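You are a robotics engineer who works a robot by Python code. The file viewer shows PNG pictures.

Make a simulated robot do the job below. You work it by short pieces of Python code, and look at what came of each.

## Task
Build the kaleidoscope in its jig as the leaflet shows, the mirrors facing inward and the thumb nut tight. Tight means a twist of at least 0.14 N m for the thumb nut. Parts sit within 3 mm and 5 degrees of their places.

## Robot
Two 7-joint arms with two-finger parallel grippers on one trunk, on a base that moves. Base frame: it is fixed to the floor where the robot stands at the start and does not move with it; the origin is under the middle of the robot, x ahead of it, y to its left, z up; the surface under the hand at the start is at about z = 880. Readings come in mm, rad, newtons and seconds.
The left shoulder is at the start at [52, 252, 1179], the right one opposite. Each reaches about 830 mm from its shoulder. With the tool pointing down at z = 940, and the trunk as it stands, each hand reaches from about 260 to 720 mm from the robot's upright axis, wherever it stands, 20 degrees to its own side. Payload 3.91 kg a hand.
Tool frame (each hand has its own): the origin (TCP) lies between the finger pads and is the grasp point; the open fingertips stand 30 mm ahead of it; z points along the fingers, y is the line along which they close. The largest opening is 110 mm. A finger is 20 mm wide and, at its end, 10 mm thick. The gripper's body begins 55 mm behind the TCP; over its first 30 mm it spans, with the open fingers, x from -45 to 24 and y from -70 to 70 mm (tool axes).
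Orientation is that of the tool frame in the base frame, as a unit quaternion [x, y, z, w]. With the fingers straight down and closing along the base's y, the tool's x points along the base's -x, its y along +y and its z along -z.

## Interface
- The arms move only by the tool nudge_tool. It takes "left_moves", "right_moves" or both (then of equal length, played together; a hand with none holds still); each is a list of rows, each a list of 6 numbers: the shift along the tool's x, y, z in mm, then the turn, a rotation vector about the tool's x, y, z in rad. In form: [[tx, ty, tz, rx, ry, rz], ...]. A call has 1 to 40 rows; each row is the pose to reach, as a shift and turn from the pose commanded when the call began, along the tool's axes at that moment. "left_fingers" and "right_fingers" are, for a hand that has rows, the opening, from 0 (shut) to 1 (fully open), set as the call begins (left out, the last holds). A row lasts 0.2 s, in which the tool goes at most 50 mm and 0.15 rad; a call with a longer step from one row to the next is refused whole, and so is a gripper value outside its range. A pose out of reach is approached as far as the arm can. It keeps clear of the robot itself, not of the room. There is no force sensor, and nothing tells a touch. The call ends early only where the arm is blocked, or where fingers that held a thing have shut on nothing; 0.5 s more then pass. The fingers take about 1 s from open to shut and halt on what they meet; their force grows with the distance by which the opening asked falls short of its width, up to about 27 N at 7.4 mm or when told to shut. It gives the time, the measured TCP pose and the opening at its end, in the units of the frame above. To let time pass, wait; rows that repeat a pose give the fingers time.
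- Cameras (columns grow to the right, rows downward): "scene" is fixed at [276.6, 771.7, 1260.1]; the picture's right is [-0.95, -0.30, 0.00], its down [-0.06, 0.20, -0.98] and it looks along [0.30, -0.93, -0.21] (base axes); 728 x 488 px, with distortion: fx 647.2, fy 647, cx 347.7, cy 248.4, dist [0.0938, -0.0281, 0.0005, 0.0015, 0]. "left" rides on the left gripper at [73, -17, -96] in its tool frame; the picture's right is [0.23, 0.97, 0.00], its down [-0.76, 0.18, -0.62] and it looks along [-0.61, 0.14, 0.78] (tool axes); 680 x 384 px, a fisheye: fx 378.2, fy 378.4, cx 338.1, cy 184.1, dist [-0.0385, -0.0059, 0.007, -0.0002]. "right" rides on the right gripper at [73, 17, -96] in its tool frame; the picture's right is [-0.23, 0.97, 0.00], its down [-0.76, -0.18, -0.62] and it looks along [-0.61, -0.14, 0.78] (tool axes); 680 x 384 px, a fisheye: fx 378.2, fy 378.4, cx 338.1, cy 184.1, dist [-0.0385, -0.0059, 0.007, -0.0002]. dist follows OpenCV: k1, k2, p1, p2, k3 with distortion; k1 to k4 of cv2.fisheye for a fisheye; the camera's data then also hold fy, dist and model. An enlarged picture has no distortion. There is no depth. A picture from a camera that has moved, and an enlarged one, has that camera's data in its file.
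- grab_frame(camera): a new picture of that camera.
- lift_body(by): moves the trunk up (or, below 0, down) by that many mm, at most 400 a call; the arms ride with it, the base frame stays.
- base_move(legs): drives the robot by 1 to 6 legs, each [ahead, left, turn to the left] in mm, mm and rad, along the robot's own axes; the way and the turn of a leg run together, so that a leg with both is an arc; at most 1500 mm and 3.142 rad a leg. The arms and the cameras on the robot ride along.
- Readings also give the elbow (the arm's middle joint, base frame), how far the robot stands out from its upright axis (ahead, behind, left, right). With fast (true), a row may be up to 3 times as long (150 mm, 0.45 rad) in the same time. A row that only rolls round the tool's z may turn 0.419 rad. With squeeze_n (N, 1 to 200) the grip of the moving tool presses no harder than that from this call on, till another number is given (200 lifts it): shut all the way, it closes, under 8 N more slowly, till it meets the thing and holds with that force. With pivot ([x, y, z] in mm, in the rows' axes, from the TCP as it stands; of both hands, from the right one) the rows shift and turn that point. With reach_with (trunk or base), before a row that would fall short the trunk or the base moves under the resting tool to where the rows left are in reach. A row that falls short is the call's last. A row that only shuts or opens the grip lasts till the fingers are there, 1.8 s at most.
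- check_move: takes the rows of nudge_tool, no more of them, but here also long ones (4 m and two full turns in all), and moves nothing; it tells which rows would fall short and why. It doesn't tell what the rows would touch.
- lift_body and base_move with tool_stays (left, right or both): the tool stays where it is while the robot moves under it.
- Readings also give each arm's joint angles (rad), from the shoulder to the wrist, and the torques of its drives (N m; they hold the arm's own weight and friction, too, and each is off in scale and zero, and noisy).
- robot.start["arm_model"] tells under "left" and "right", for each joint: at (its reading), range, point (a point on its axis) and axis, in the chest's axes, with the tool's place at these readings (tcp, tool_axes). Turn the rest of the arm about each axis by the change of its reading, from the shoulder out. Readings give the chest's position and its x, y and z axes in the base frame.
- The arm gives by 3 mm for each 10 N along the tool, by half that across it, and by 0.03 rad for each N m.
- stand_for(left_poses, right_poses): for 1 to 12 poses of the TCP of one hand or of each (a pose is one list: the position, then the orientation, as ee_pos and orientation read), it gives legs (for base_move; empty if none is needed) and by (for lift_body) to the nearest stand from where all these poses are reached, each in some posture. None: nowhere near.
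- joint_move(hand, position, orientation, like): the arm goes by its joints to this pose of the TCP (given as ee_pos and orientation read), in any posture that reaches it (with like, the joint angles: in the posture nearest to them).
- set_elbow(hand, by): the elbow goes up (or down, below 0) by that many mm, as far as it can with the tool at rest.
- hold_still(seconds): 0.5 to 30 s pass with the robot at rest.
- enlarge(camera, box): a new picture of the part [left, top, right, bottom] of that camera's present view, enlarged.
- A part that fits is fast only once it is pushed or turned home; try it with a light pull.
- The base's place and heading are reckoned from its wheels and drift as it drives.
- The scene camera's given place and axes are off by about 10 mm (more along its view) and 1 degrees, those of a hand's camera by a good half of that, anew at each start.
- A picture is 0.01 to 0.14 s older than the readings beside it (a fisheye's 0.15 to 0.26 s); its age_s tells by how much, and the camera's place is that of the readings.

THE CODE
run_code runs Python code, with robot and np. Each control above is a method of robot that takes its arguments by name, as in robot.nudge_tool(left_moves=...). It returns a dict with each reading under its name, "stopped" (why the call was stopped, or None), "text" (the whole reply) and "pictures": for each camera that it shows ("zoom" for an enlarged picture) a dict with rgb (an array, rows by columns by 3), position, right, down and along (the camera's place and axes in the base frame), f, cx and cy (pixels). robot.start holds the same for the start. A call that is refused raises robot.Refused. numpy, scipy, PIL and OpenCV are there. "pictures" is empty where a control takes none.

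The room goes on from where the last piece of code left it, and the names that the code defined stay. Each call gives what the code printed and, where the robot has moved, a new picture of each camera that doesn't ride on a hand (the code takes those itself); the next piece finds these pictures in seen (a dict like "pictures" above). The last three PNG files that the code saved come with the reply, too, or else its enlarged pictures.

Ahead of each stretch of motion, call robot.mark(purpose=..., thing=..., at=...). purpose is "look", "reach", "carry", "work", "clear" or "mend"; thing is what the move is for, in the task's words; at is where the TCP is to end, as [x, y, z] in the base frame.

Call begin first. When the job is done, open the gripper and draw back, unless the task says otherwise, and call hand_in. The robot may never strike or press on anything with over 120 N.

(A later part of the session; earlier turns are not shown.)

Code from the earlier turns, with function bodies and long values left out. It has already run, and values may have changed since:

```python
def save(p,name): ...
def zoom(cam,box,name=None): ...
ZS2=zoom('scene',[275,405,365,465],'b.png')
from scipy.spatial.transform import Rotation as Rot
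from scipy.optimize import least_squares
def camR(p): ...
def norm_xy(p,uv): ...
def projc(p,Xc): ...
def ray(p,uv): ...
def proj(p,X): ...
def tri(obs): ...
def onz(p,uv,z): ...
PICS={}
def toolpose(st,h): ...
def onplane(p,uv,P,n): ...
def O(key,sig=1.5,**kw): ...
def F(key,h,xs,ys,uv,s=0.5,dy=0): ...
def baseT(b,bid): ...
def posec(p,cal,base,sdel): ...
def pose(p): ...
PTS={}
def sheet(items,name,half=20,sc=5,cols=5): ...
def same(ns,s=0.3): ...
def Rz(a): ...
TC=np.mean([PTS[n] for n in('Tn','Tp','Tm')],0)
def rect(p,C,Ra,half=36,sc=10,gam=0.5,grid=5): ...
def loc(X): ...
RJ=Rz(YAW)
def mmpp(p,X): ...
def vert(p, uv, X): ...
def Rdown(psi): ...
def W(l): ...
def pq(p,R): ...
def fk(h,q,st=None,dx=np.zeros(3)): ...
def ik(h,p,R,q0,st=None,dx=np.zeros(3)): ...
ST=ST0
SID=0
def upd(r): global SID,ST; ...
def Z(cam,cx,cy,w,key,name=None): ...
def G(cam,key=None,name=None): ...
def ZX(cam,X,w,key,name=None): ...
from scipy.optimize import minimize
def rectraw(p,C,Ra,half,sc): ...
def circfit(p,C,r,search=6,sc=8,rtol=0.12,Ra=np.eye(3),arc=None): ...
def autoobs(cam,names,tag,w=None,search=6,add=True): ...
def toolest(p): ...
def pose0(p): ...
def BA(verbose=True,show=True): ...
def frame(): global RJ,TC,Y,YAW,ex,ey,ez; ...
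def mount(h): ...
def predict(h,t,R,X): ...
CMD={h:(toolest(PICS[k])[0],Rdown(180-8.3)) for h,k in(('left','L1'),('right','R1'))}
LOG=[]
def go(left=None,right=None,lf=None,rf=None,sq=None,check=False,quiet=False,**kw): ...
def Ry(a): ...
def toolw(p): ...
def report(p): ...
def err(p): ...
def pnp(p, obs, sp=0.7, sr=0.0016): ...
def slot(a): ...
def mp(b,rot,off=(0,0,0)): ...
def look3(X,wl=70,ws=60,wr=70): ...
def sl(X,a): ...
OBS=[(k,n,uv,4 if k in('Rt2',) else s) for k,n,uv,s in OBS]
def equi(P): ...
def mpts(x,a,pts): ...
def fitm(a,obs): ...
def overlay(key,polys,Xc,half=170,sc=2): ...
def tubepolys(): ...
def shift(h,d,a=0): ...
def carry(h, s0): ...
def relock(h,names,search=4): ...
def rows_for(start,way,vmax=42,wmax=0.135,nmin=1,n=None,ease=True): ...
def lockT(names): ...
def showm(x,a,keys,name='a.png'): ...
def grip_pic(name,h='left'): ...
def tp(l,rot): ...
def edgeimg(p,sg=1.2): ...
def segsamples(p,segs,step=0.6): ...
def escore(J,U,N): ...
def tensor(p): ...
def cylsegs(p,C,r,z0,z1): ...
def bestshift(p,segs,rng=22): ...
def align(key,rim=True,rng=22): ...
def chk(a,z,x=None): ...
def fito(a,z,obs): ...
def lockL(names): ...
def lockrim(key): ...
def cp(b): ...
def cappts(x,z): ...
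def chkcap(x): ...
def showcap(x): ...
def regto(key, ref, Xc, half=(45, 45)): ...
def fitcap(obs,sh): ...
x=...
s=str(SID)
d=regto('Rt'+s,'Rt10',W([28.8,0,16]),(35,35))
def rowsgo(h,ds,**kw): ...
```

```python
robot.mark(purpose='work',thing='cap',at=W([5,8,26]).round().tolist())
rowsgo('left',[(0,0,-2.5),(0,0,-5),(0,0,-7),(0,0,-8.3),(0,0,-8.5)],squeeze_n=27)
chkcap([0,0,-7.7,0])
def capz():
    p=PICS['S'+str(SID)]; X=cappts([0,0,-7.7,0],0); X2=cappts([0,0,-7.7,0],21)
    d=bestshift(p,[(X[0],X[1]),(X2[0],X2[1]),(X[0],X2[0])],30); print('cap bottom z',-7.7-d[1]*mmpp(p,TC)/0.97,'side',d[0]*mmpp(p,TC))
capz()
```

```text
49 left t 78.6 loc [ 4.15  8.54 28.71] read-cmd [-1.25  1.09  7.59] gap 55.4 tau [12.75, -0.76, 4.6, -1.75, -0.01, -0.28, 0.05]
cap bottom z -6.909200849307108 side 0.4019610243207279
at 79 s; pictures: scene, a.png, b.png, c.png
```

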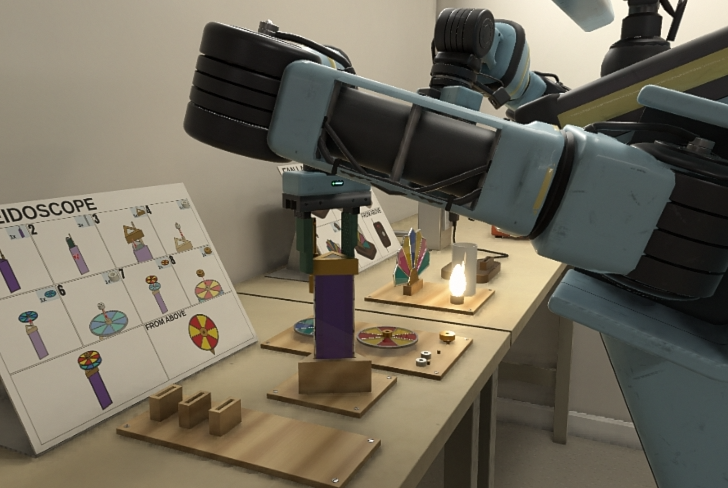

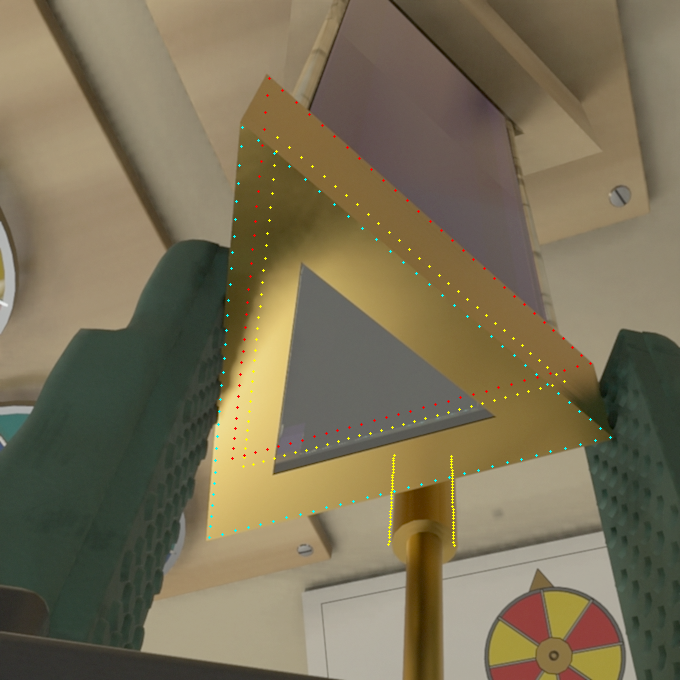

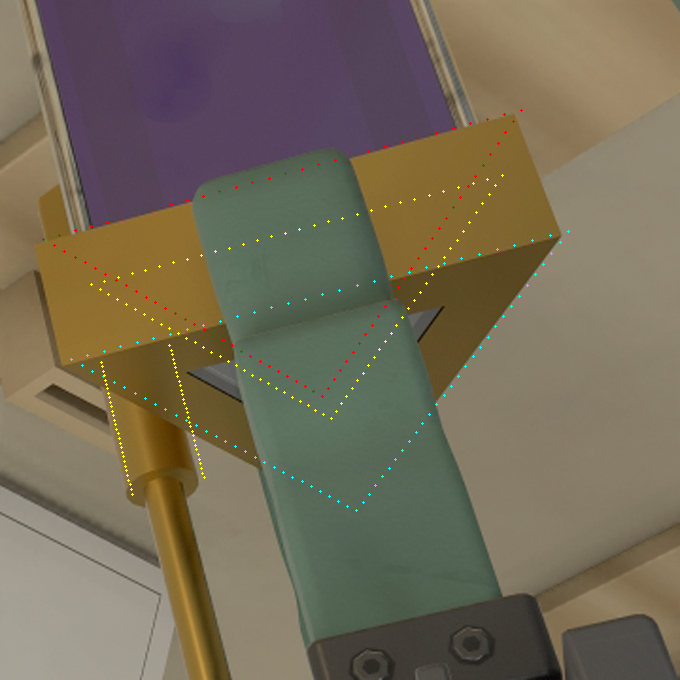

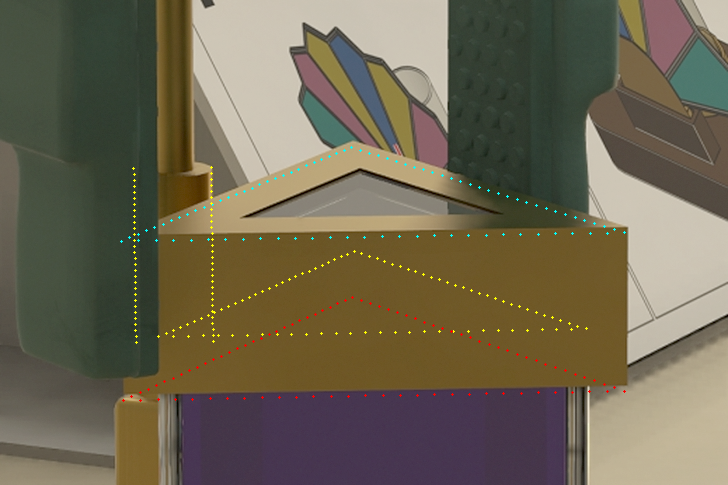

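```python
rowsgo('left',[(0,0,-3),(0,0,-6),(0,0,-7)])
chkcap([0,0,-7.7,0]); capz(); print(ST['chest position'])
```

```text
50 left t 79.5 loc [ 4.16  7.03 26.31] read-cmd [-1.23 -0.42 12.19] gap 56.1 tau [8.7, -1.79, 1.53, -0.37, 0.13, -0.57, 0.06]
cap bottom z -6.911570031313011 side 0.6550070495727894
[142.6, -12.7, 1187.5]
at 80 s; pictures: scene, a.png, b.png, c.png
```

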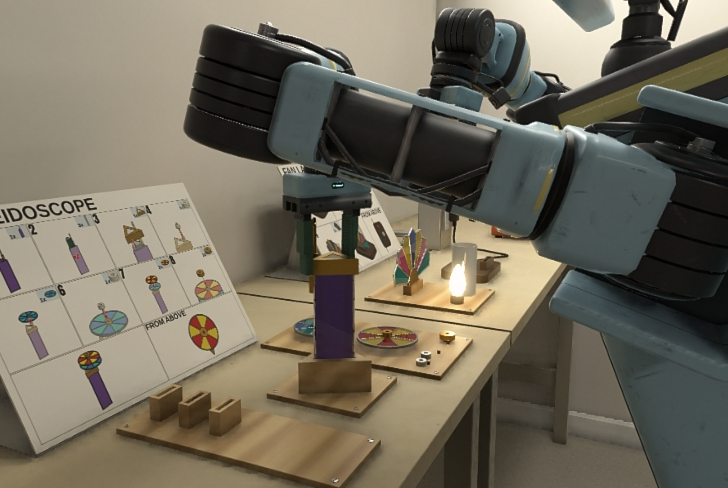

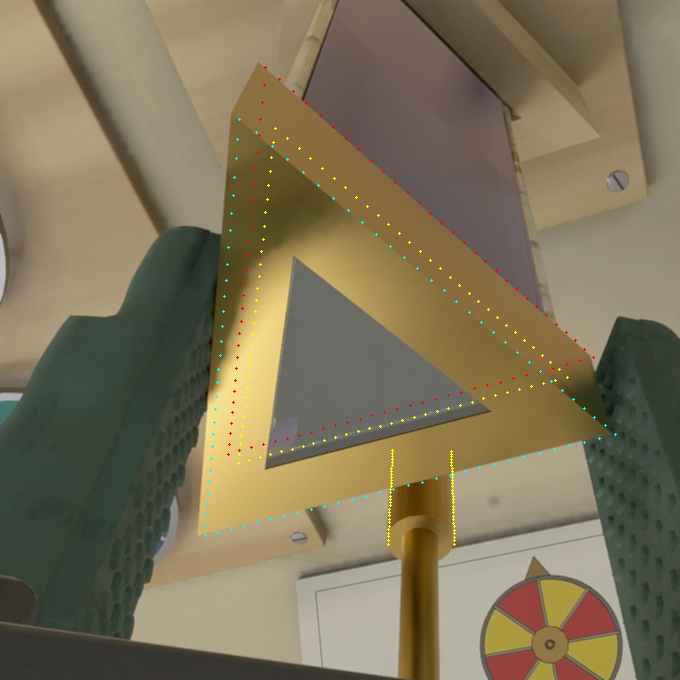

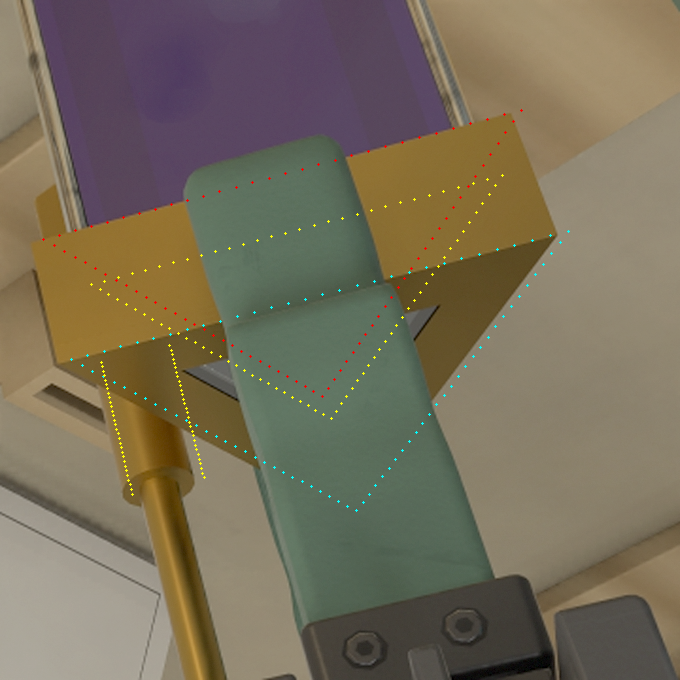

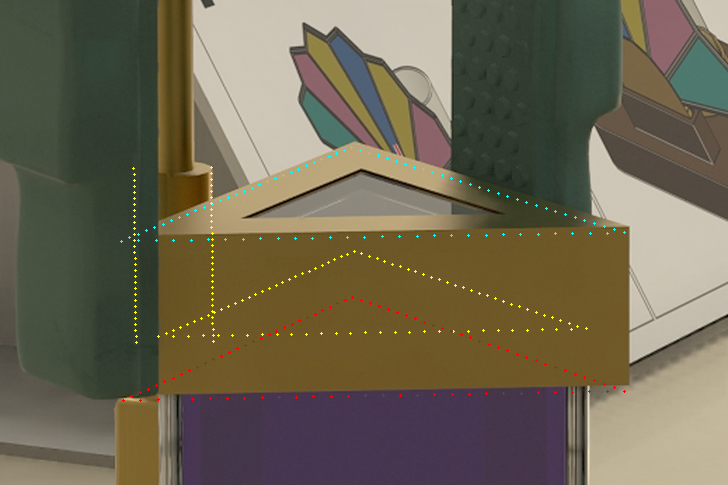

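```python
rowsgo('left',[(0,0,5),(0,0,10),(0,0,12.5),(0,0,13.5)])
chkcap([0,0,-6.9,0]); capz(); print(regto('S'+str(SID),'S46',W([31,0,-20]),(25,25)))
```

```text
51 left t 80.6 loc [ 3.77  7.68 28.71] read-cmd [-1.63  0.22  1.09] gap 55.7 tau [18.61, 0.84, 8.24, -2.93, 0.06, -0.01, -0.01]
cap bottom z -3.8007040777394514 side 0.6534816279031987
(array([ 0.14, -0.15]), np.float32(0.9898039))
at 81 s; pictures: scene, a.png, b.png, c.png
```

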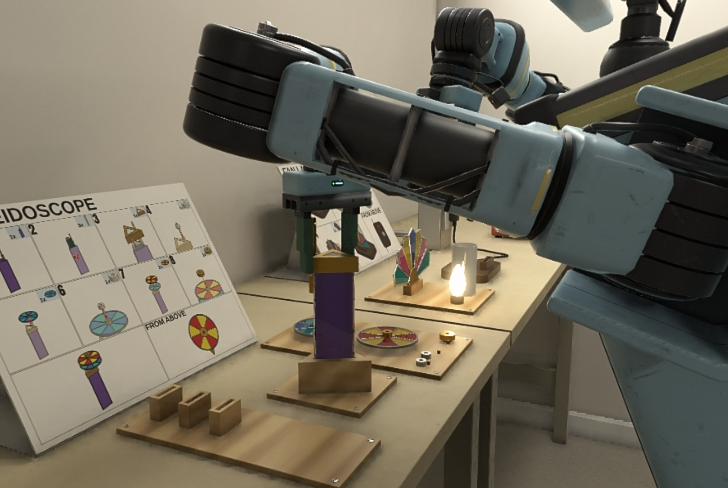

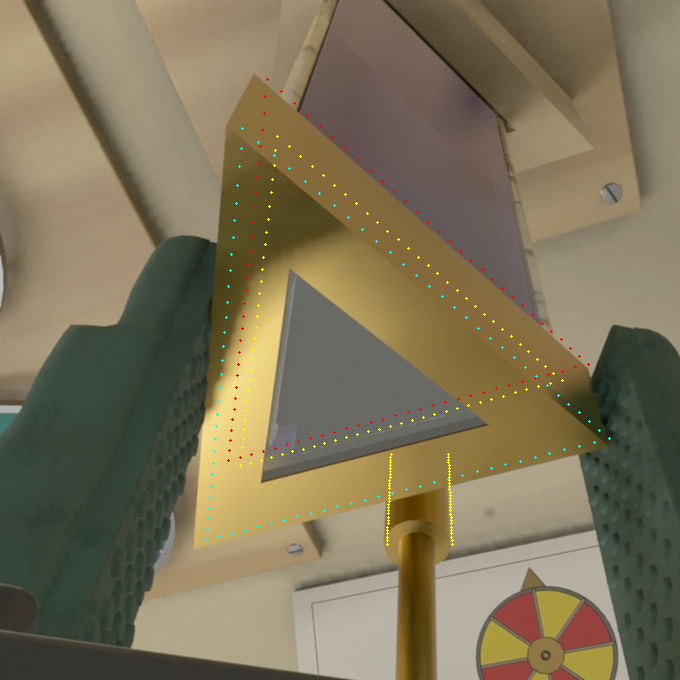

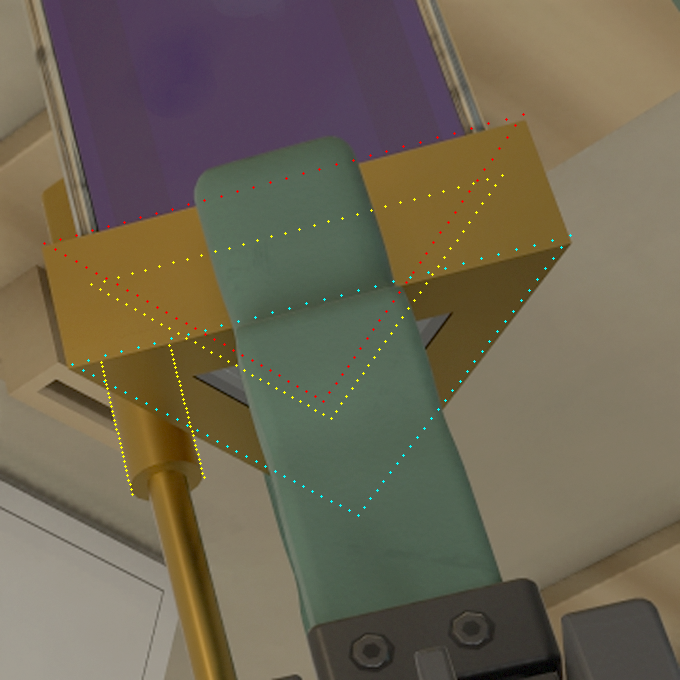

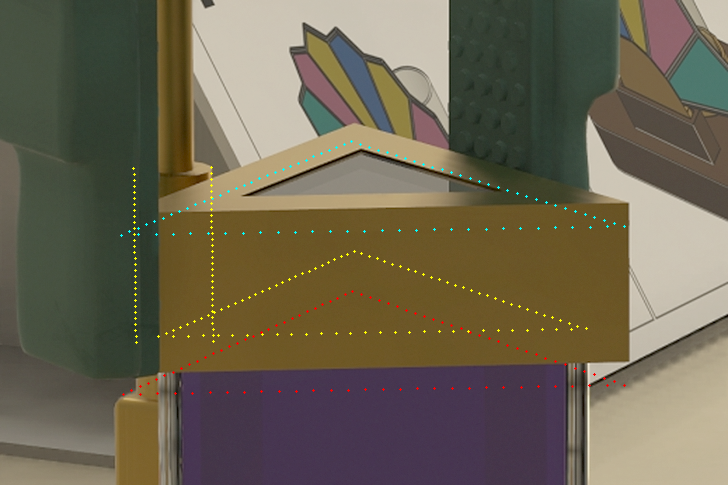

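```python
n120=RJ@np.array([-0.5,0.866,0])
for uv in [(261,253.5),(476,251.5)]: print('mirror top',loc(onplane(PICS['S18'],uv,TC+n120*13.0,n120)))
for uv in [(162,345),(586,338)]: print('rim',loc(onplane(PICS['S18'],uv,TC+n120*15.95,n120)))
print('plate',loc(vert(ZS2,(128,297),PTS['Cp']))-loc(PTS['Cp']))
sheet([('S18','',np.array(uv,float),None) for uv in [(261,253.5),(476,251.5),(162,345),(586,338)]]+[('ZS2','',np.array((135,297.)),None)],'a.png',half=24,sc=5)
Z('scene',182,238,50,'leaf4','b.png'); Z('scene',92,368,60,'leafF','c.png');
```

```text
mirror top [ 5.78 18.35 11.42]
mirror top [-18.27   4.46  11.2 ]
rim [15.52 27.38  0.24]
rim [-31.9   -0.     0.15]
plate [-0.04 -0.03 -2.98]
at 81 s; pictures: a.png, b.png, c.png
```

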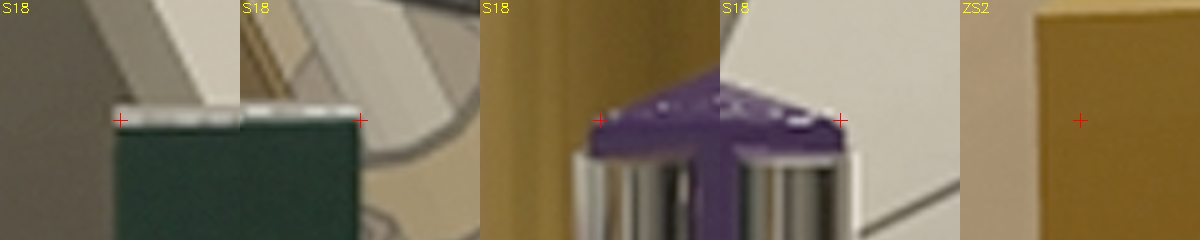

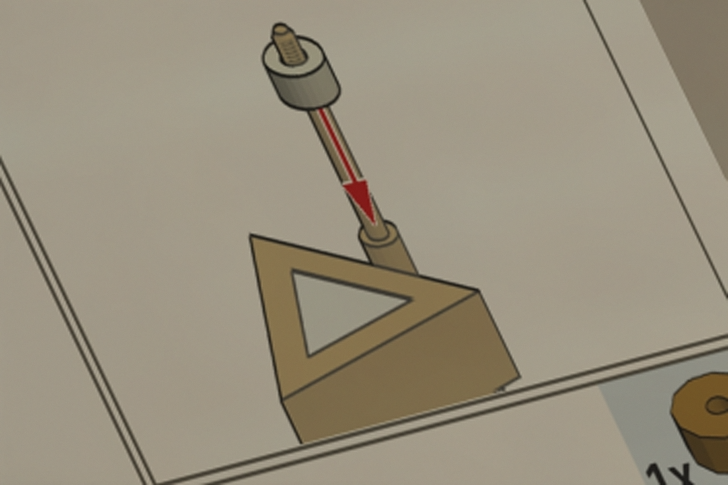

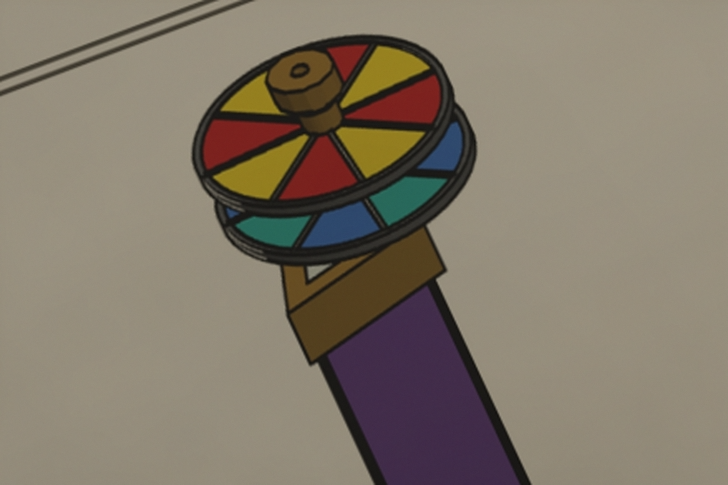

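```python
rowsgo('left',[(0.1,0.05,5),(0.25,0.15,10),(0.25,0.15,10),(0.25,0.15,6),(0.25,0.15,3),(0.25,0.15,0.5),(0.25,0.15,0)])
chkcap([0,0,-3.8,0]); capz()
assert ST['left_joint torques'][0]>16.8
rowsgo('left',[(0,0,-4),(0,0,-9),(0,0,-13),(0,0,-17),(0,0,-19)])
chkcap([0,0,-6.9,0]); capz()
```

```text
52 left t 82.1 loc [ 4.57  6.99 28.11] read-cmd [-1.07 -0.62  0.49] gap 55.7 tau [18.14, 0.86, 8.17, -2.78, -0.01, -0.12, 0.03]
cap bottom z -3.068662842069444 side 0.28931669504948043
53 left t 83.4 loc [ 3.    8.78 20.41] read-cmd [-2.65  1.18 11.79] gap 55.5 tau [9.31, -1.47, 1.25, -1.11, -0.08, -0.39, 0.05]
cap bottom z -6.90727473205576 side 0.656860583831506
at 83 s; pictures: scene, a.png, b.png, c.png
```

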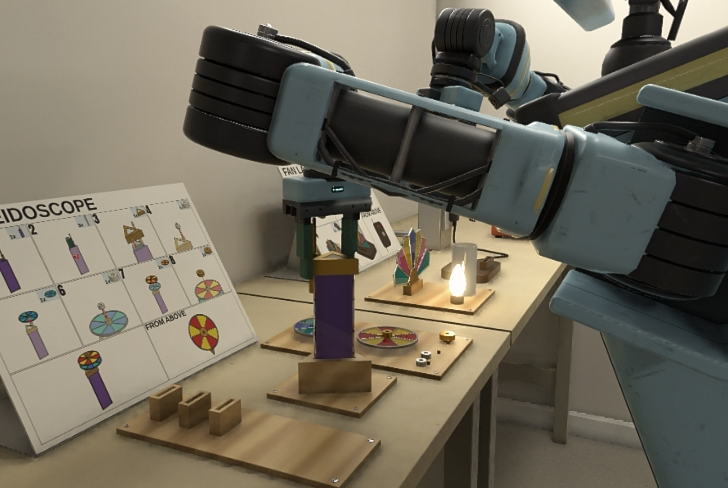

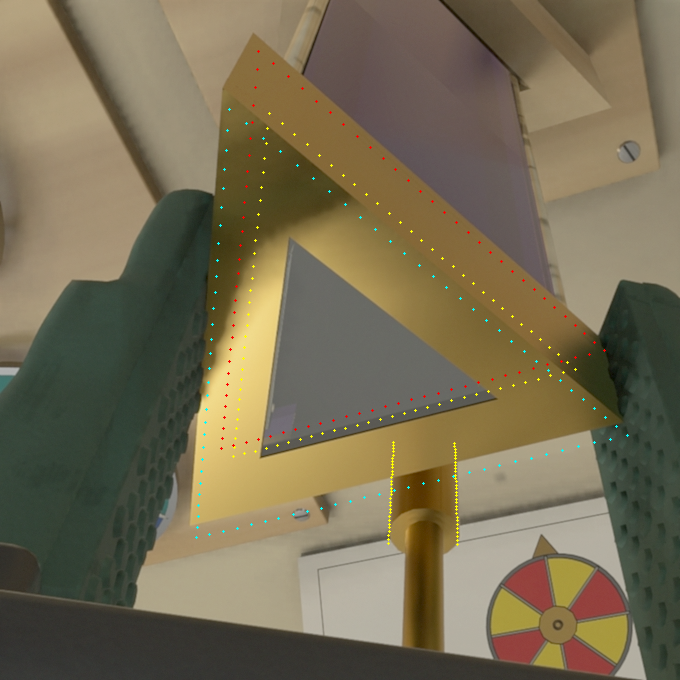

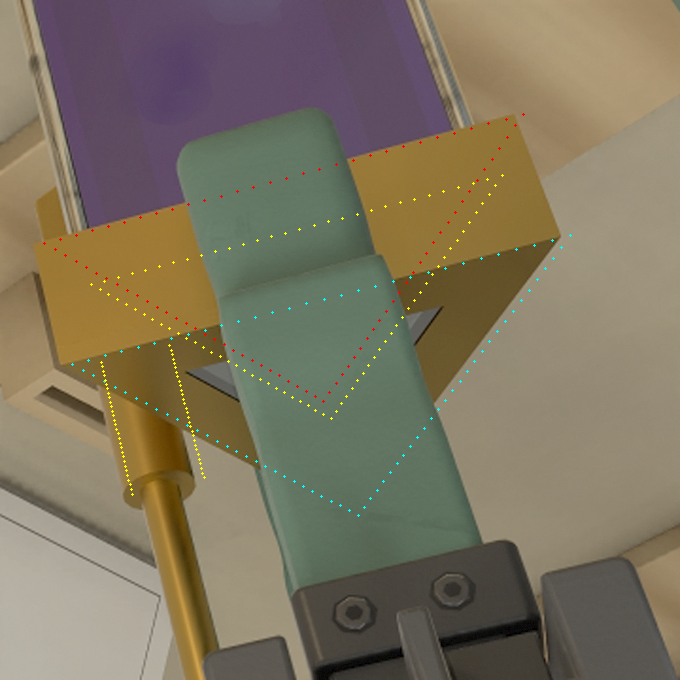

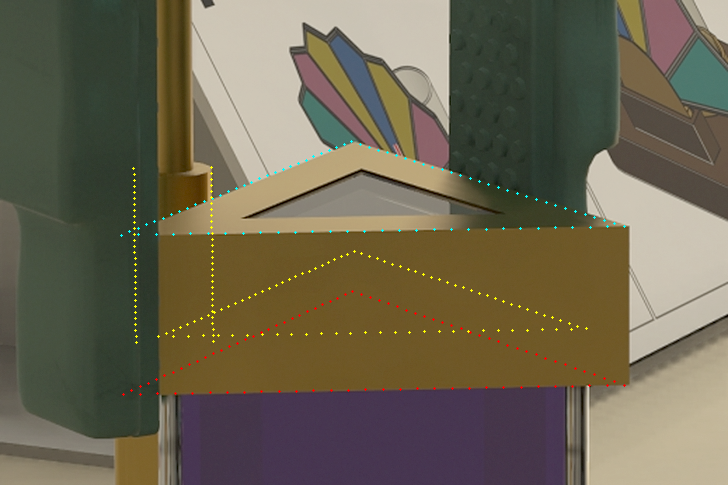

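```python
rowsgo('left',[(0,0,5),(0,0,9.5),(0,0,11.3),(0,0,11.9)])
chkcap([0,0,-6.9,0]); capz(); print(regto('S'+str(SID),'S46',W([28.8,0,40]),(25,25)),regto('S'+str(SID),'S53',W([25,0,15.7]),(20,20)))
```

```text
54 left t 84.5 loc [ 4.62  6.69 22.11] read-cmd [-1.03 -0.91  1.59] gap 55.6 tau [18.79, 0.38, 8.23, -2.99, 0.01, 0.0, 0.03]
cap bottom z -5.48808798238154 side 0.28286479930690556
(array([ 0.85, 12.21]), np.float32(0.9669668)) (array([ 0.76, -0.29]), np.float32(0.99329704))
at 84 s; pictures: scene, a.png, b.png, c.png
```

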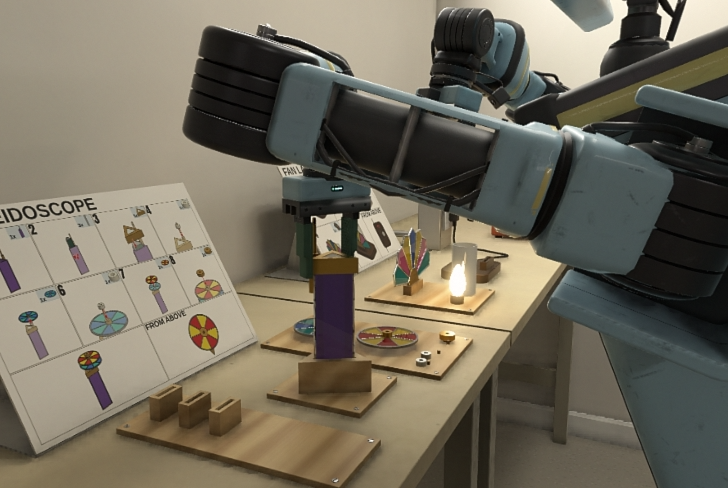

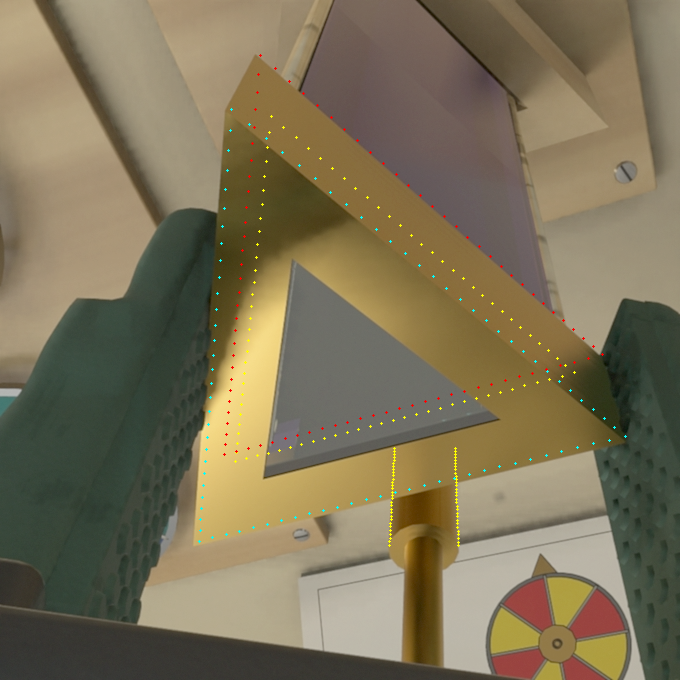

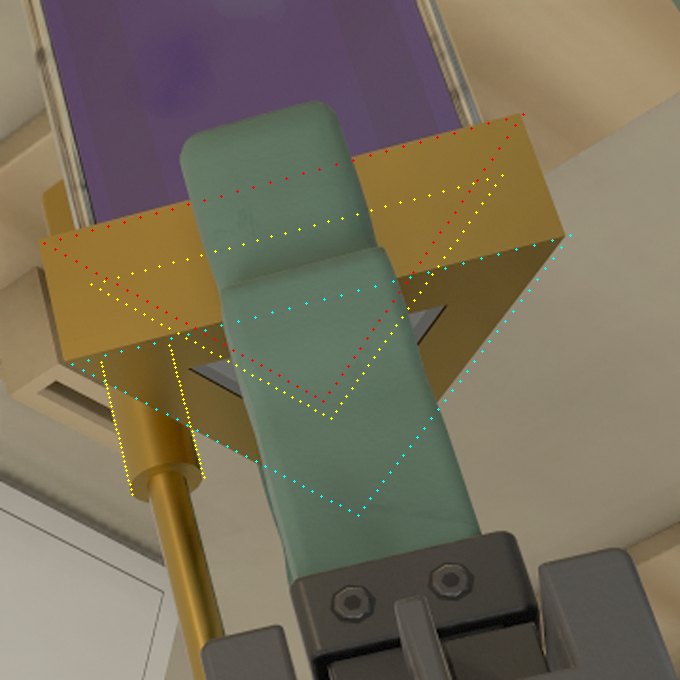

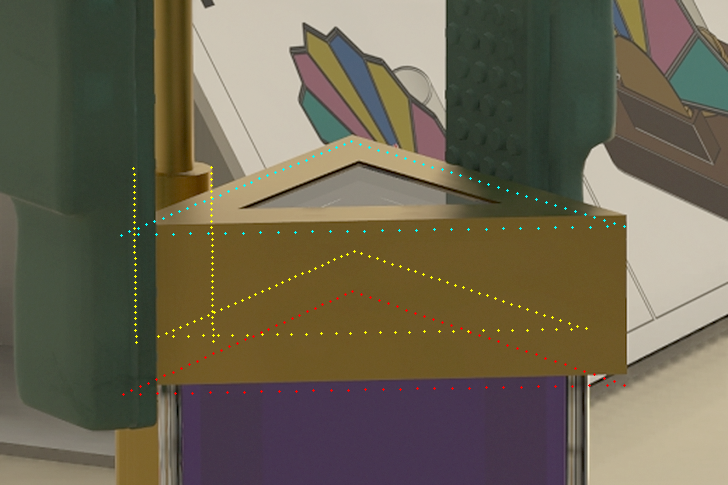

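```python
rowsgo('left',[(0,0,-2),(0,0,-3)])
robot.mark(purpose='clear',thing='cap',at=W([-80,170,165]).round().tolist())
go(left=[CMD['left']],lf=76)
print({n:(PTS[n],loc(PTS[n])) for n in('sp1','sp2','nut','red','blue','W2')})
for l,psi,tl_ in [((-80,170,165),125,18),((-80,170,175),125,22),((-100,150,175),135,22)]:
    print(l,predict('left',W(l),Rdown(psi)@Ry(-tl_),[PTS['Pt'],PTS['Pt']+[0,0,25],PTS['Ps']]).round().tolist())
LW=(W((-85,165,175)),Rdown(127)@Ry(-22))
RS=Rdown(235)
go(left=[shift('left',[0,0,50]),shift('left',[-15,15,90]),LW],right=[(PTS['sp1']+[0,-10,150],RS),(PTS['sp1']+[0,0,45],RS)],check=True)
```

```text
55 left t 85.0 loc [ 4.84  8.64 20.61] read-cmd [-0.81  1.04  3.09] gap 55.6 tau [16.14, 0.9, 6.96, -2.44, -0.09, -0.14, -0.04]
56 left t 85.6 loc [ 5.87  8.49 18.11] read-cmd [0.22 0.89 0.59] [ 0.09 -0.13  0.02] gap 75.3 
   q [2.253, 0.351, -1.667, 1.756, -1.302, 1.525, -2.279] tau [18.26, 0.35, 7.99, -2.76, 0.02, -0.01, -0.01] chest [142.7, -13.3, 1186.7]
{'sp1': (array([ 449.29, -180.02,  894.75]), array([ -82.14, -154.45, -162.04])), 'sp2': (array([ 450.67, -147.63,  894.99]), array([ -85.45, -122.2 , -161.8 ])), 'nut': (array([ 430.05, -267.89,  899.07]), array([ -88.49, -244.17, -157.72])), 'red': (array([ 521.78, -221.2 ,  908.26]), array([  -4.47, -184.73, -148.53])), 'blue': (array([ 640.9 , -238.43,  908.25]), array([ 115.9 , -184.58, -148.54])), 'W2': (array([ 423.49, -125.38,  887.46]), array([-115.56, -104.11, -169.33]))}
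(-80, 170, 165) [[254.0, 197.0], [249.0, 222.0], [264.0, 153.0]]
(-80, 170, 175) [[259.0, 170.0], [254.0, 195.0], [269.0, 127.0]]
(-100, 150, 175) [[253.0, 166.0], [248.0, 191.0], [263.0, 123.0]]
9 every row is in reach
at 86 s; pictures: scene
```

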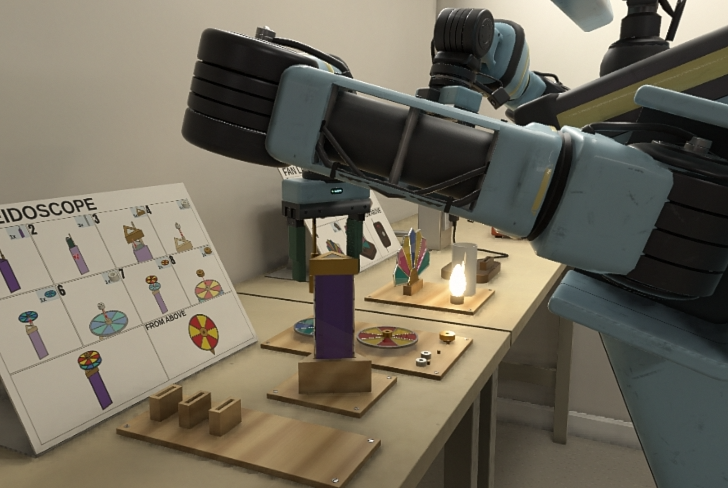

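```python
robot.mark(purpose='reach',thing='first spacer',at=(PTS['sp1']+[0,0,23]).round().tolist())
go(left=[shift('left',[0,0,50]),shift('left',[-15,15,90]),LW],right=[(PTS['sp1']+[0,-10,150],RS),(PTS['sp1']+[0,0,42],RS)],rf=26,vmax=36)
def settle(): upd(robot.hold_still(seconds=0.5))
settle(); s=str(SID); G('left','L'+s,'c.png'); G('right','R'+s); SL=SID
ZX('right',PTS['sp1']+[0,0,5],130,'Rs'+s,'a.png'); ZX('scene',PTS['sp1']+[0,0,8],70,'S'+s,'b.png')
it=autoobs('right',['sp1','sp2','W2','red','J1'],'R'+s,w=113,search=4); print(s)
```

```text
57 left t 87.9 loc [-87.19 165.6  175.91] read-cmd [-2.19  0.6   0.91] [ 0.06 -0.08 -0.37] gap 75.3 
   q [2.485, 1.016, -1.321, 2.208, -1.103, 1.595, -2.613] tau [11.09, -3.95, 6.06, -5.17, -0.16, -0.29, 0.03] chest [143.5, -12.4, 1186.7]
57 right t 87.9 loc [ -83.63 -155.25 -119.69] read-cmd [-1.49 -0.8   0.35] [-0.27  0.37 -0.08] gap 26.0 
   q [1.901, 0.644, -1.684, 2.224, 1.449, -1.485, 0.483] tau [9.38, -1.11, 4.43, 1.15, 0.0, 0.14, -0.06] chest [143.5, -12.4, 1186.7]
R58_sp1 [-0.99  1.95] 3.41 0.57
R58_sp2 [2.49 3.78] 3.67 0.17
R58_W2 [-1.26  1.63] 3.74 0.37
R58_red [-0.4  1.7] 3.44 0.67
R58_J1 [-3.83 -0.61] 3.18 0.25
58
at 88 s; pictures: scene, c.png, a.png, b.png
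```

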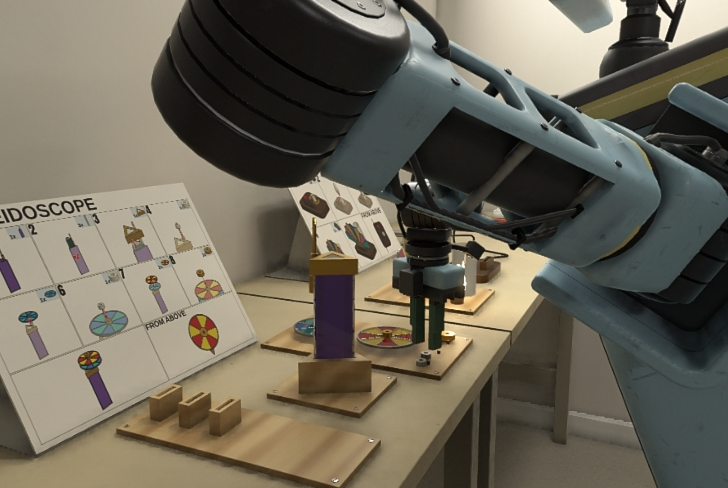

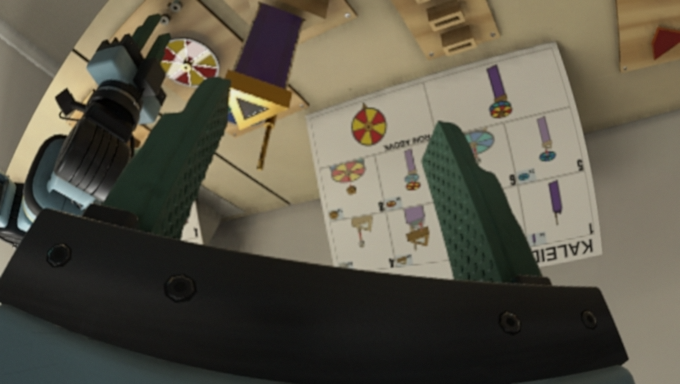

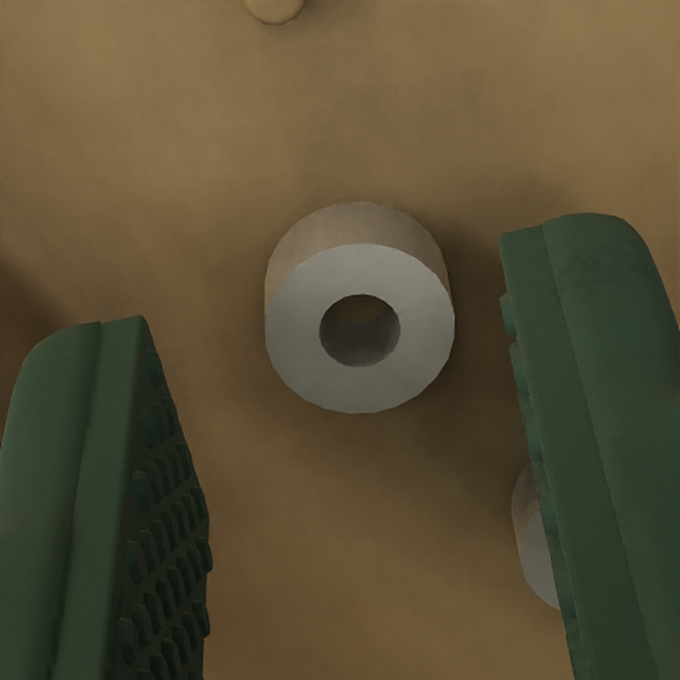

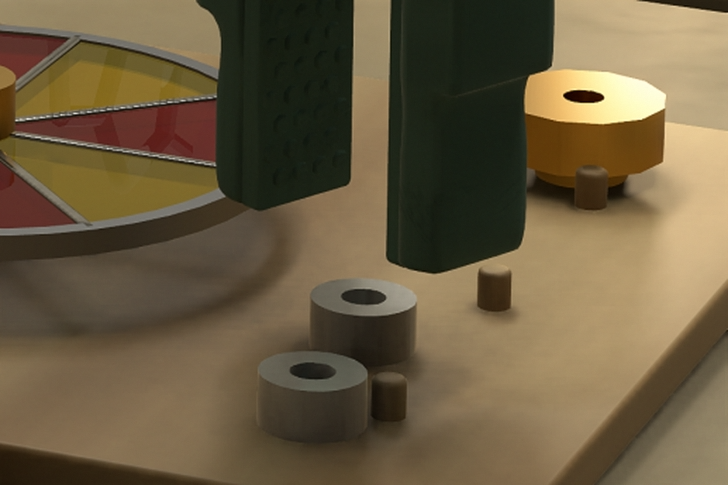

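```python
OBS=[o for o in OBS if o[0] not in('R58_sp2','R58_J1')]
O('S58',sp1=(363.5,296.5),sp2=(313,371),nut=(582.5,96))
d=0.8
F('Rs58','right',1,1,(498,234),0.3,d);F('Rs58','right',1,-1,(145,313),0.3,d);F('Rs58','right',-1,-1,(210,525),0.6,d)
F('S58','right',-1,-1,(261,211),0.4,d);F('S58','right',1,-1,(352,185),0.4,d);F('S58','right',-1,1,(386,262),0.4,d)
oldTC=TC.copy(); BA(show=False); frame(); report(PICS['R58'])
t,R=toolw(PICS['R58']); print('sp1 in tool',(PTS['sp1']-t)@R, PTS['sp1'],PTS['sp2'],PTS['W2'])
print('height',PTS['sp2'][2]-vert(PICS['S58'],(313,421),PTS['sp2'])[2])
```

```text
rms 0.5587517954428157
 big S2 left [2.37 0.62]
scene [-0.43  2.41  2.07] [0.59 0.28 0.06]
left [2.38 2.11 7.47] [-0.3  -0.17  0.65]
right [-5.09  1.79 -2.23] [-0.16 -0.11  0.52]
base 0 [ 1.48 -0.66] 0.08372295622939216
(0, 'left') [ 0.35 -0.14 -0.78] [0.   0.04 0.03]
(0, 'right') [-0.27  0.11 -0.55] [-0.03  0.03  0.  ]
(1, 'left') [-1.68  0.35  0.35] [-0.07  0.01  0.07]
(1, 'right') [-0.01  0.24  0.55] [ 0.01 -0.05  0.01]
(2, 'left') [-0.41  0.2   0.25] [ 0.04  0.12 -0.08]
(2, 'right') [ 0.21  0.07 -0.26] [-0.01  0.01  0.03]
(5, 'left') [ 0.1  -0.07 -0.14] [-0.02 -0.02 -0.01]
(6, 'left') [-0.75 -0.07  0.55] [0.02 0.12 0.04]
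(10, 'left') [-0.12  1.31  0.32] [ 0.1   0.04 -0.48]
(10, 'right') [ 0.48 -0.47 -0.32] [-0.01  0.02 -0.06]
(19, 'left') [ 1.64 -0.36  0.46] [-0.01 -0.04  0.06]
(33, 'left') [-0.07 -0.37 -0.07] [ 0.01 -0.02  0.03]
(43, 'left') [-0.12  0.29 -0.04] [0.02 0.01 0.02]
(58, 'right') [ 0.59 -0.9  -0.34] [-0.02 -0.02 -0.05]

TC [ 552.45  -38.82 1056.87] yaw -8.273807681889506
right seen [ -82.01 -155.93 -120.48] seen-cmd [-0.24 -1.35 -0.36] [-0.21  0.39 -0.07]
sp1 in tool [-1.66  0.95 41.2 ] [ 448.73 -179.53  895.19] [ 450.16 -147.29  895.2 ] [ 422.91 -125.23  887.6 ]
height 7.814927683720271
at 88 s; pictures: none, as the robot has not moved
```

```python
TILT=Rot.from_rotvec(-RJ@np.radians([-0.21,0.33,0])).as_matrix()
def RD(psi): return TILT@Rdown(psi)
ER=err(PICS['R58'])
go(right=[(PTS['sp1']+[0,0,33]-ER,RD(235)),(PTS['sp1']+[0,0,23.1]-ER,RD(235))],n=4)
go(right=[CMD['right']],rf=0,sq=12,nmin=3)
robot.mark(purpose='carry',thing='first spacer',at=(PTS['Ps']+[0,0,31]).round().tolist())
go(right=[shift('right',[0,0,14])],n=4)
def inhand(z,r,name=None,w=113,search=3):
    s=str(SID); p=G('right','R'+s); t,R=toolw(p); q=ZX('right',t+R@[0,0,z],w,'Rh'+s,name)
    X,rr,sc_,uv=circfit(q,t+R@[0,0,z],r,search,sc=14,Ra=R,rtol=0.05); print('hole in tool',(X-t)@R,'r',round(rr,2),round(sc_,2),uv); return (X-t)@R
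H=inhand(23.1,3.38,'a.png'); ZX('scene',PTS['sp1']+[0,0,8],70,'S'+str(SID),'b.png');
```

```text
59 right t 89.4 loc [ -82.98 -153.82 -138.07] read-cmd [-0.83 -1.    0.15] [-0.21  0.33 -0.08] gap 26.0 
   q [1.866, 0.639, -1.707, 2.215, 1.391, -1.463, 0.487] tau [9.32, -1.12, 4.66, 1.11, -0.11, 0.1, -0.05] chest [143.5, -12.3, 1186.7]
60 right t 90.8 loc [ -82.99 -153.72 -138.07] read-cmd [-0.84 -0.91  0.15] [-0.14  0.24 -0.08] gap 14.7 
   q [1.866, 0.639, -1.707, 2.215, 1.391, -1.463, 0.489] tau [9.85, -0.71, 4.51, 1.33, 0.02, 0.07, -0.11] chest [143.5, -12.3, 1186.7]
61 right t 91.7 loc [ -83.24 -153.45 -124.47] read-cmd [-1.08 -0.64 -0.25] [-0.05  0.3  -0.08] gap 14.7 
   q [1.906, 0.641, -1.703, 2.225, 1.433, -1.466, 0.492] tau [10.01, -0.63, 4.61, 1.14, 0.1, 0.04, -0.04] chest [143.5, -12.4, 1186.6]
hole in tool [ 0.35 -0.18 23.1 ] r 3.38 0.36 [329.7  348.64]
at 92 s; pictures: scene, a.png, b.png
```

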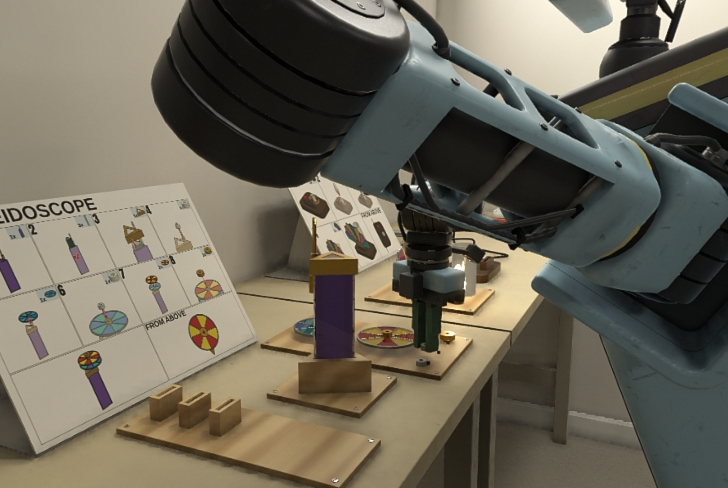

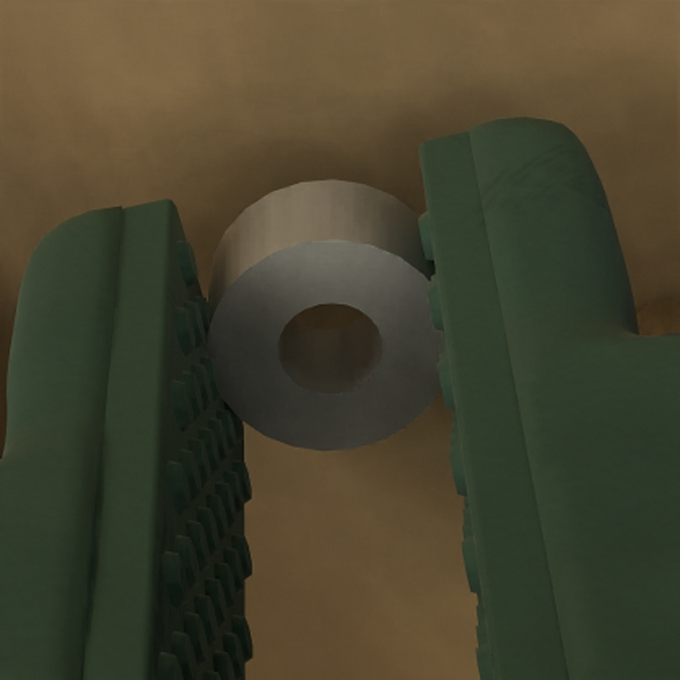

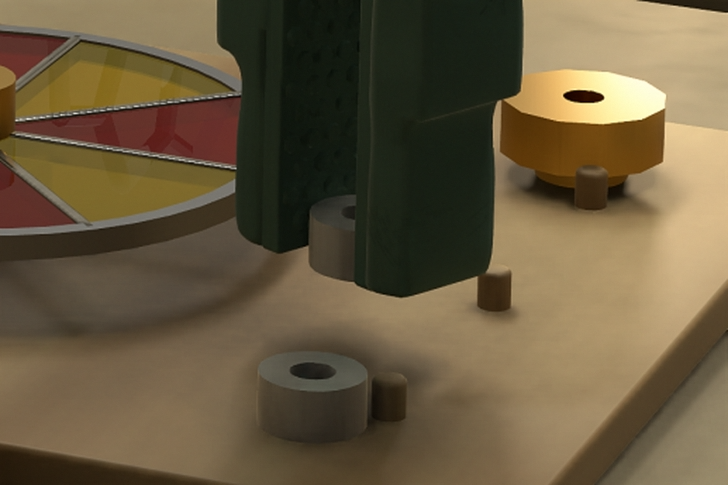

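```python
def over(dz,psi,H,zb): # TCP pose with the part's underside (tool z = zb) dz above the axle's tip
    R=Rdown(psi); return PTS['Pt']+[0,0,dz]-R@np.array([H[0],H[1],zb])-ER,RD(psi)
ER=RJ@np.array([0,-0.8,-0.3])
way=[shift('right',[0,0,60]),(W([-55,-125,70]),RD(235)),(W([5,-45,118]),RD(235)),over(16,235,H,31),over(3,235,H,31)]
go(right=way,vmax=32); settle()
def lookpost():
    s=str(SID); G('left','L'+s); G('right','R'+s)
    ZX('right',PTS['Pt']-[0,0,12],130,'Rp'+s,'a.png'); ZX('scene',PTS['Pt'],50,'Sp'+s,'b.png'); ZX('left',PTS['Pt'],60,'Lp'+s,'c.png'); print(s)
lookpost()
```

```text
62 right t 95.1 loc [29.05  2.12 99.43] read-cmd [0.18 1.   0.07] [-0.14  0.24 -0.08] gap 14.7 
   q [2.265, 0.084, -1.466, 1.368, 1.845, -1.752, 0.223] tau [12.09, 0.86, 4.75, -0.96, -0.04, 0.05, -0.08] chest [143.6, -12.2, 1186.7]
63
at 96 s; pictures: scene, a.png, b.png, c.png
```

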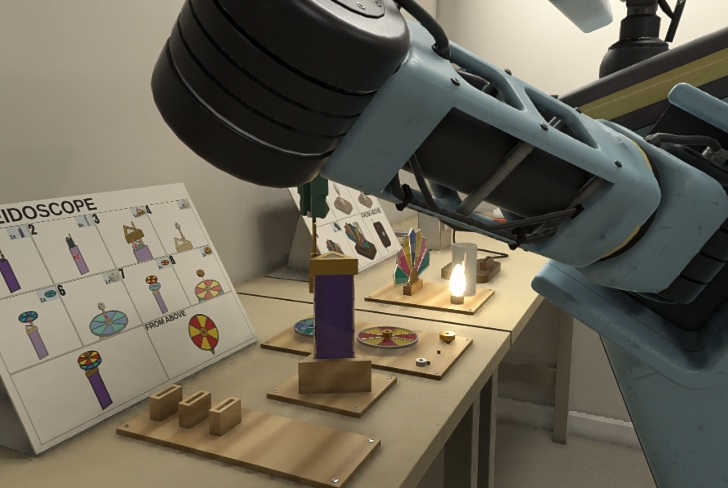

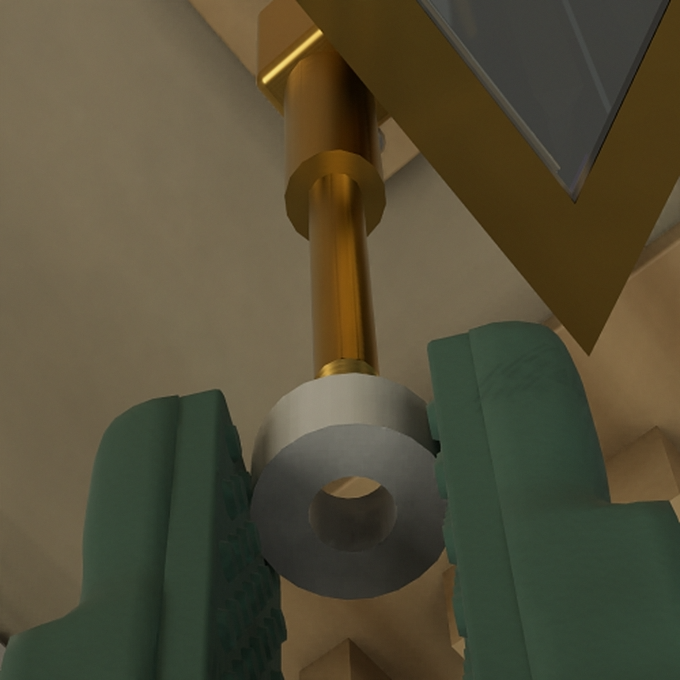

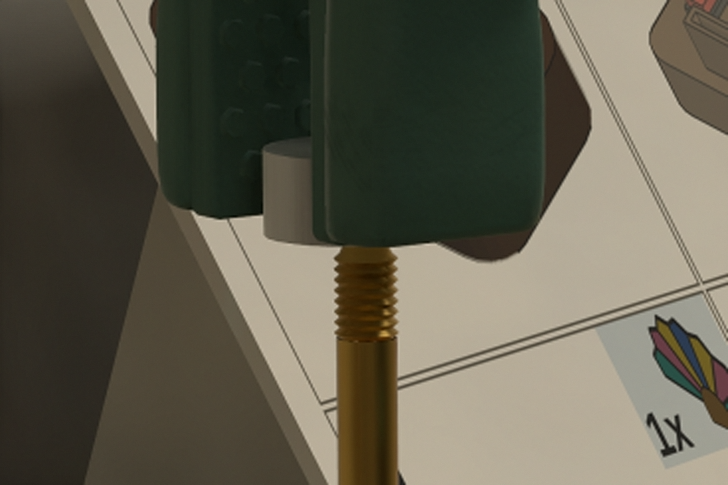

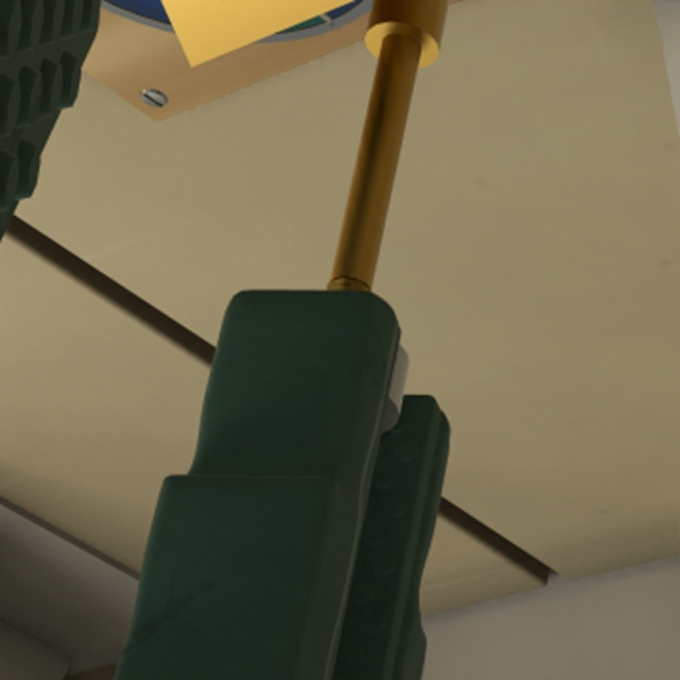

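```python
def rodline(p,z0=-30,z1=-10,r=2.8,rng=45):
    # image line of the rod's axis: two points
    z=PTS['Pt'][2]; segs=cylsegs(p,PTS['Pt'],r,z+z0,z+z1); U,N=segsamples(p,segs,0.3); J=tensor(p); n=len(U)//2; f=np.tile(np.linspace(0,1,n),2)[:,None]
    g=np.arange(-rng,rng,0.5); d0=g[escore(J,U+g[:,None,None]*N[0],N).argmax()]
    x=minimize(lambda x:-escore(J,U+(x[0]*(1-f)+x[1]*f)*N[0],N),[d0,d0],method='Nelder-Mead',options=dict(initial_simplex=[[d0,d0],[d0+.5,d0],[d0,d0+.5]])).x
    return proj(p,[PTS['Pt']+[0,0,z0],PTS['Pt']+[0,0,z1]])+np.outer(x,N[0])
def lateral(p,uv,line):
    c,d0=ray(p,line[0]); _,d1=ray(p,line[1]); n=np.cross(d0,d1); n/=np.linalg.norm(n); _,d=ray(p,uv)
    X=vert(p,uv,PTS['Pt']); return n,(X-c)@n
def offset(uvR,uvS,lineR=None,lineS=None):
    s=str(SID); p,q=PICS['Rp'+s],PICS['Sp'+s]
    lR=rodline(p,-45,-14) if lineR is None else np.array(lineR,float); lS=rodline(q,-22,-10) if lineS is None else np.array(lineS,float)
    v=proj(q,[PTS['Pt'],PTS['Pt']+[0,0,10]]); m=lS.mean(0); lS=np.array([m,m+v[1]-v[0]])
    (n1,a),(n2,b)=lateral(p,uvR,lR),lateral(q,uvS,lS)
    d=np.linalg.solve([n1[:2],n2[:2]],[a,b]); d=np.r_[d,0]@RJ
    print('lines',lR.ravel(),lS.ravel(),'lateral',round(a,2),round(b,2),'part - axle (jig axes)',d); return d
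def holepx(z,H,r=3.38):
    p=PICS['Rp'+str(SID)]; t,R=toolw(p); X,rr,sc_,uv=circfit(p,t+R@[H[0],H[1],z],r,1.5,sc=14,Ra=R,rtol=0.05); print('hole',(X-t)@R,round(rr,2),uv); return uv
q=PICS['Sp63']; k=1/mmpp(q,PTS['Pt']); print(k,proj(q,PTS['Pt']))
d=offset(holepx(23.1,H),(263+8.0*k,236))
print('gap',vert(q,(263+8*k,236),PTS['Pt'])[2]-PTS['Pt'][2])
```

```text
10.752989039188485 [[365.07 244.24]]
hole [ 0.34 -0.18 23.1 ] 3.4 [352.21 514.21]
lines [335.79 207.86 344.07 349.11] [366.92 413.71 365.78 307.1 ] lateral 0.12 -1.49 part - axle (jig axes) [1.03 1.21 0.  ]
gap 0.7867533110363638
at 96 s; pictures: none, as the robot has not moved
```

```python
a,b=-d[:2]
rowsgo('right',[(a,b,0.3),(a,b,0),(a,b,-2),(a,b,-4.5),(a,b,-5)])
lookpost()
```

```text
64 right t 96.9 loc [27.94 -1.37 93.93] read-cmd [ 0.1  -1.29 -0.43] gap 14.7 tau [11.74, 0.89, 4.75, -1.21, -0.07, 0.07, -0.11]
64
at 97 s; pictures: scene, a.png, b.png, c.png
```

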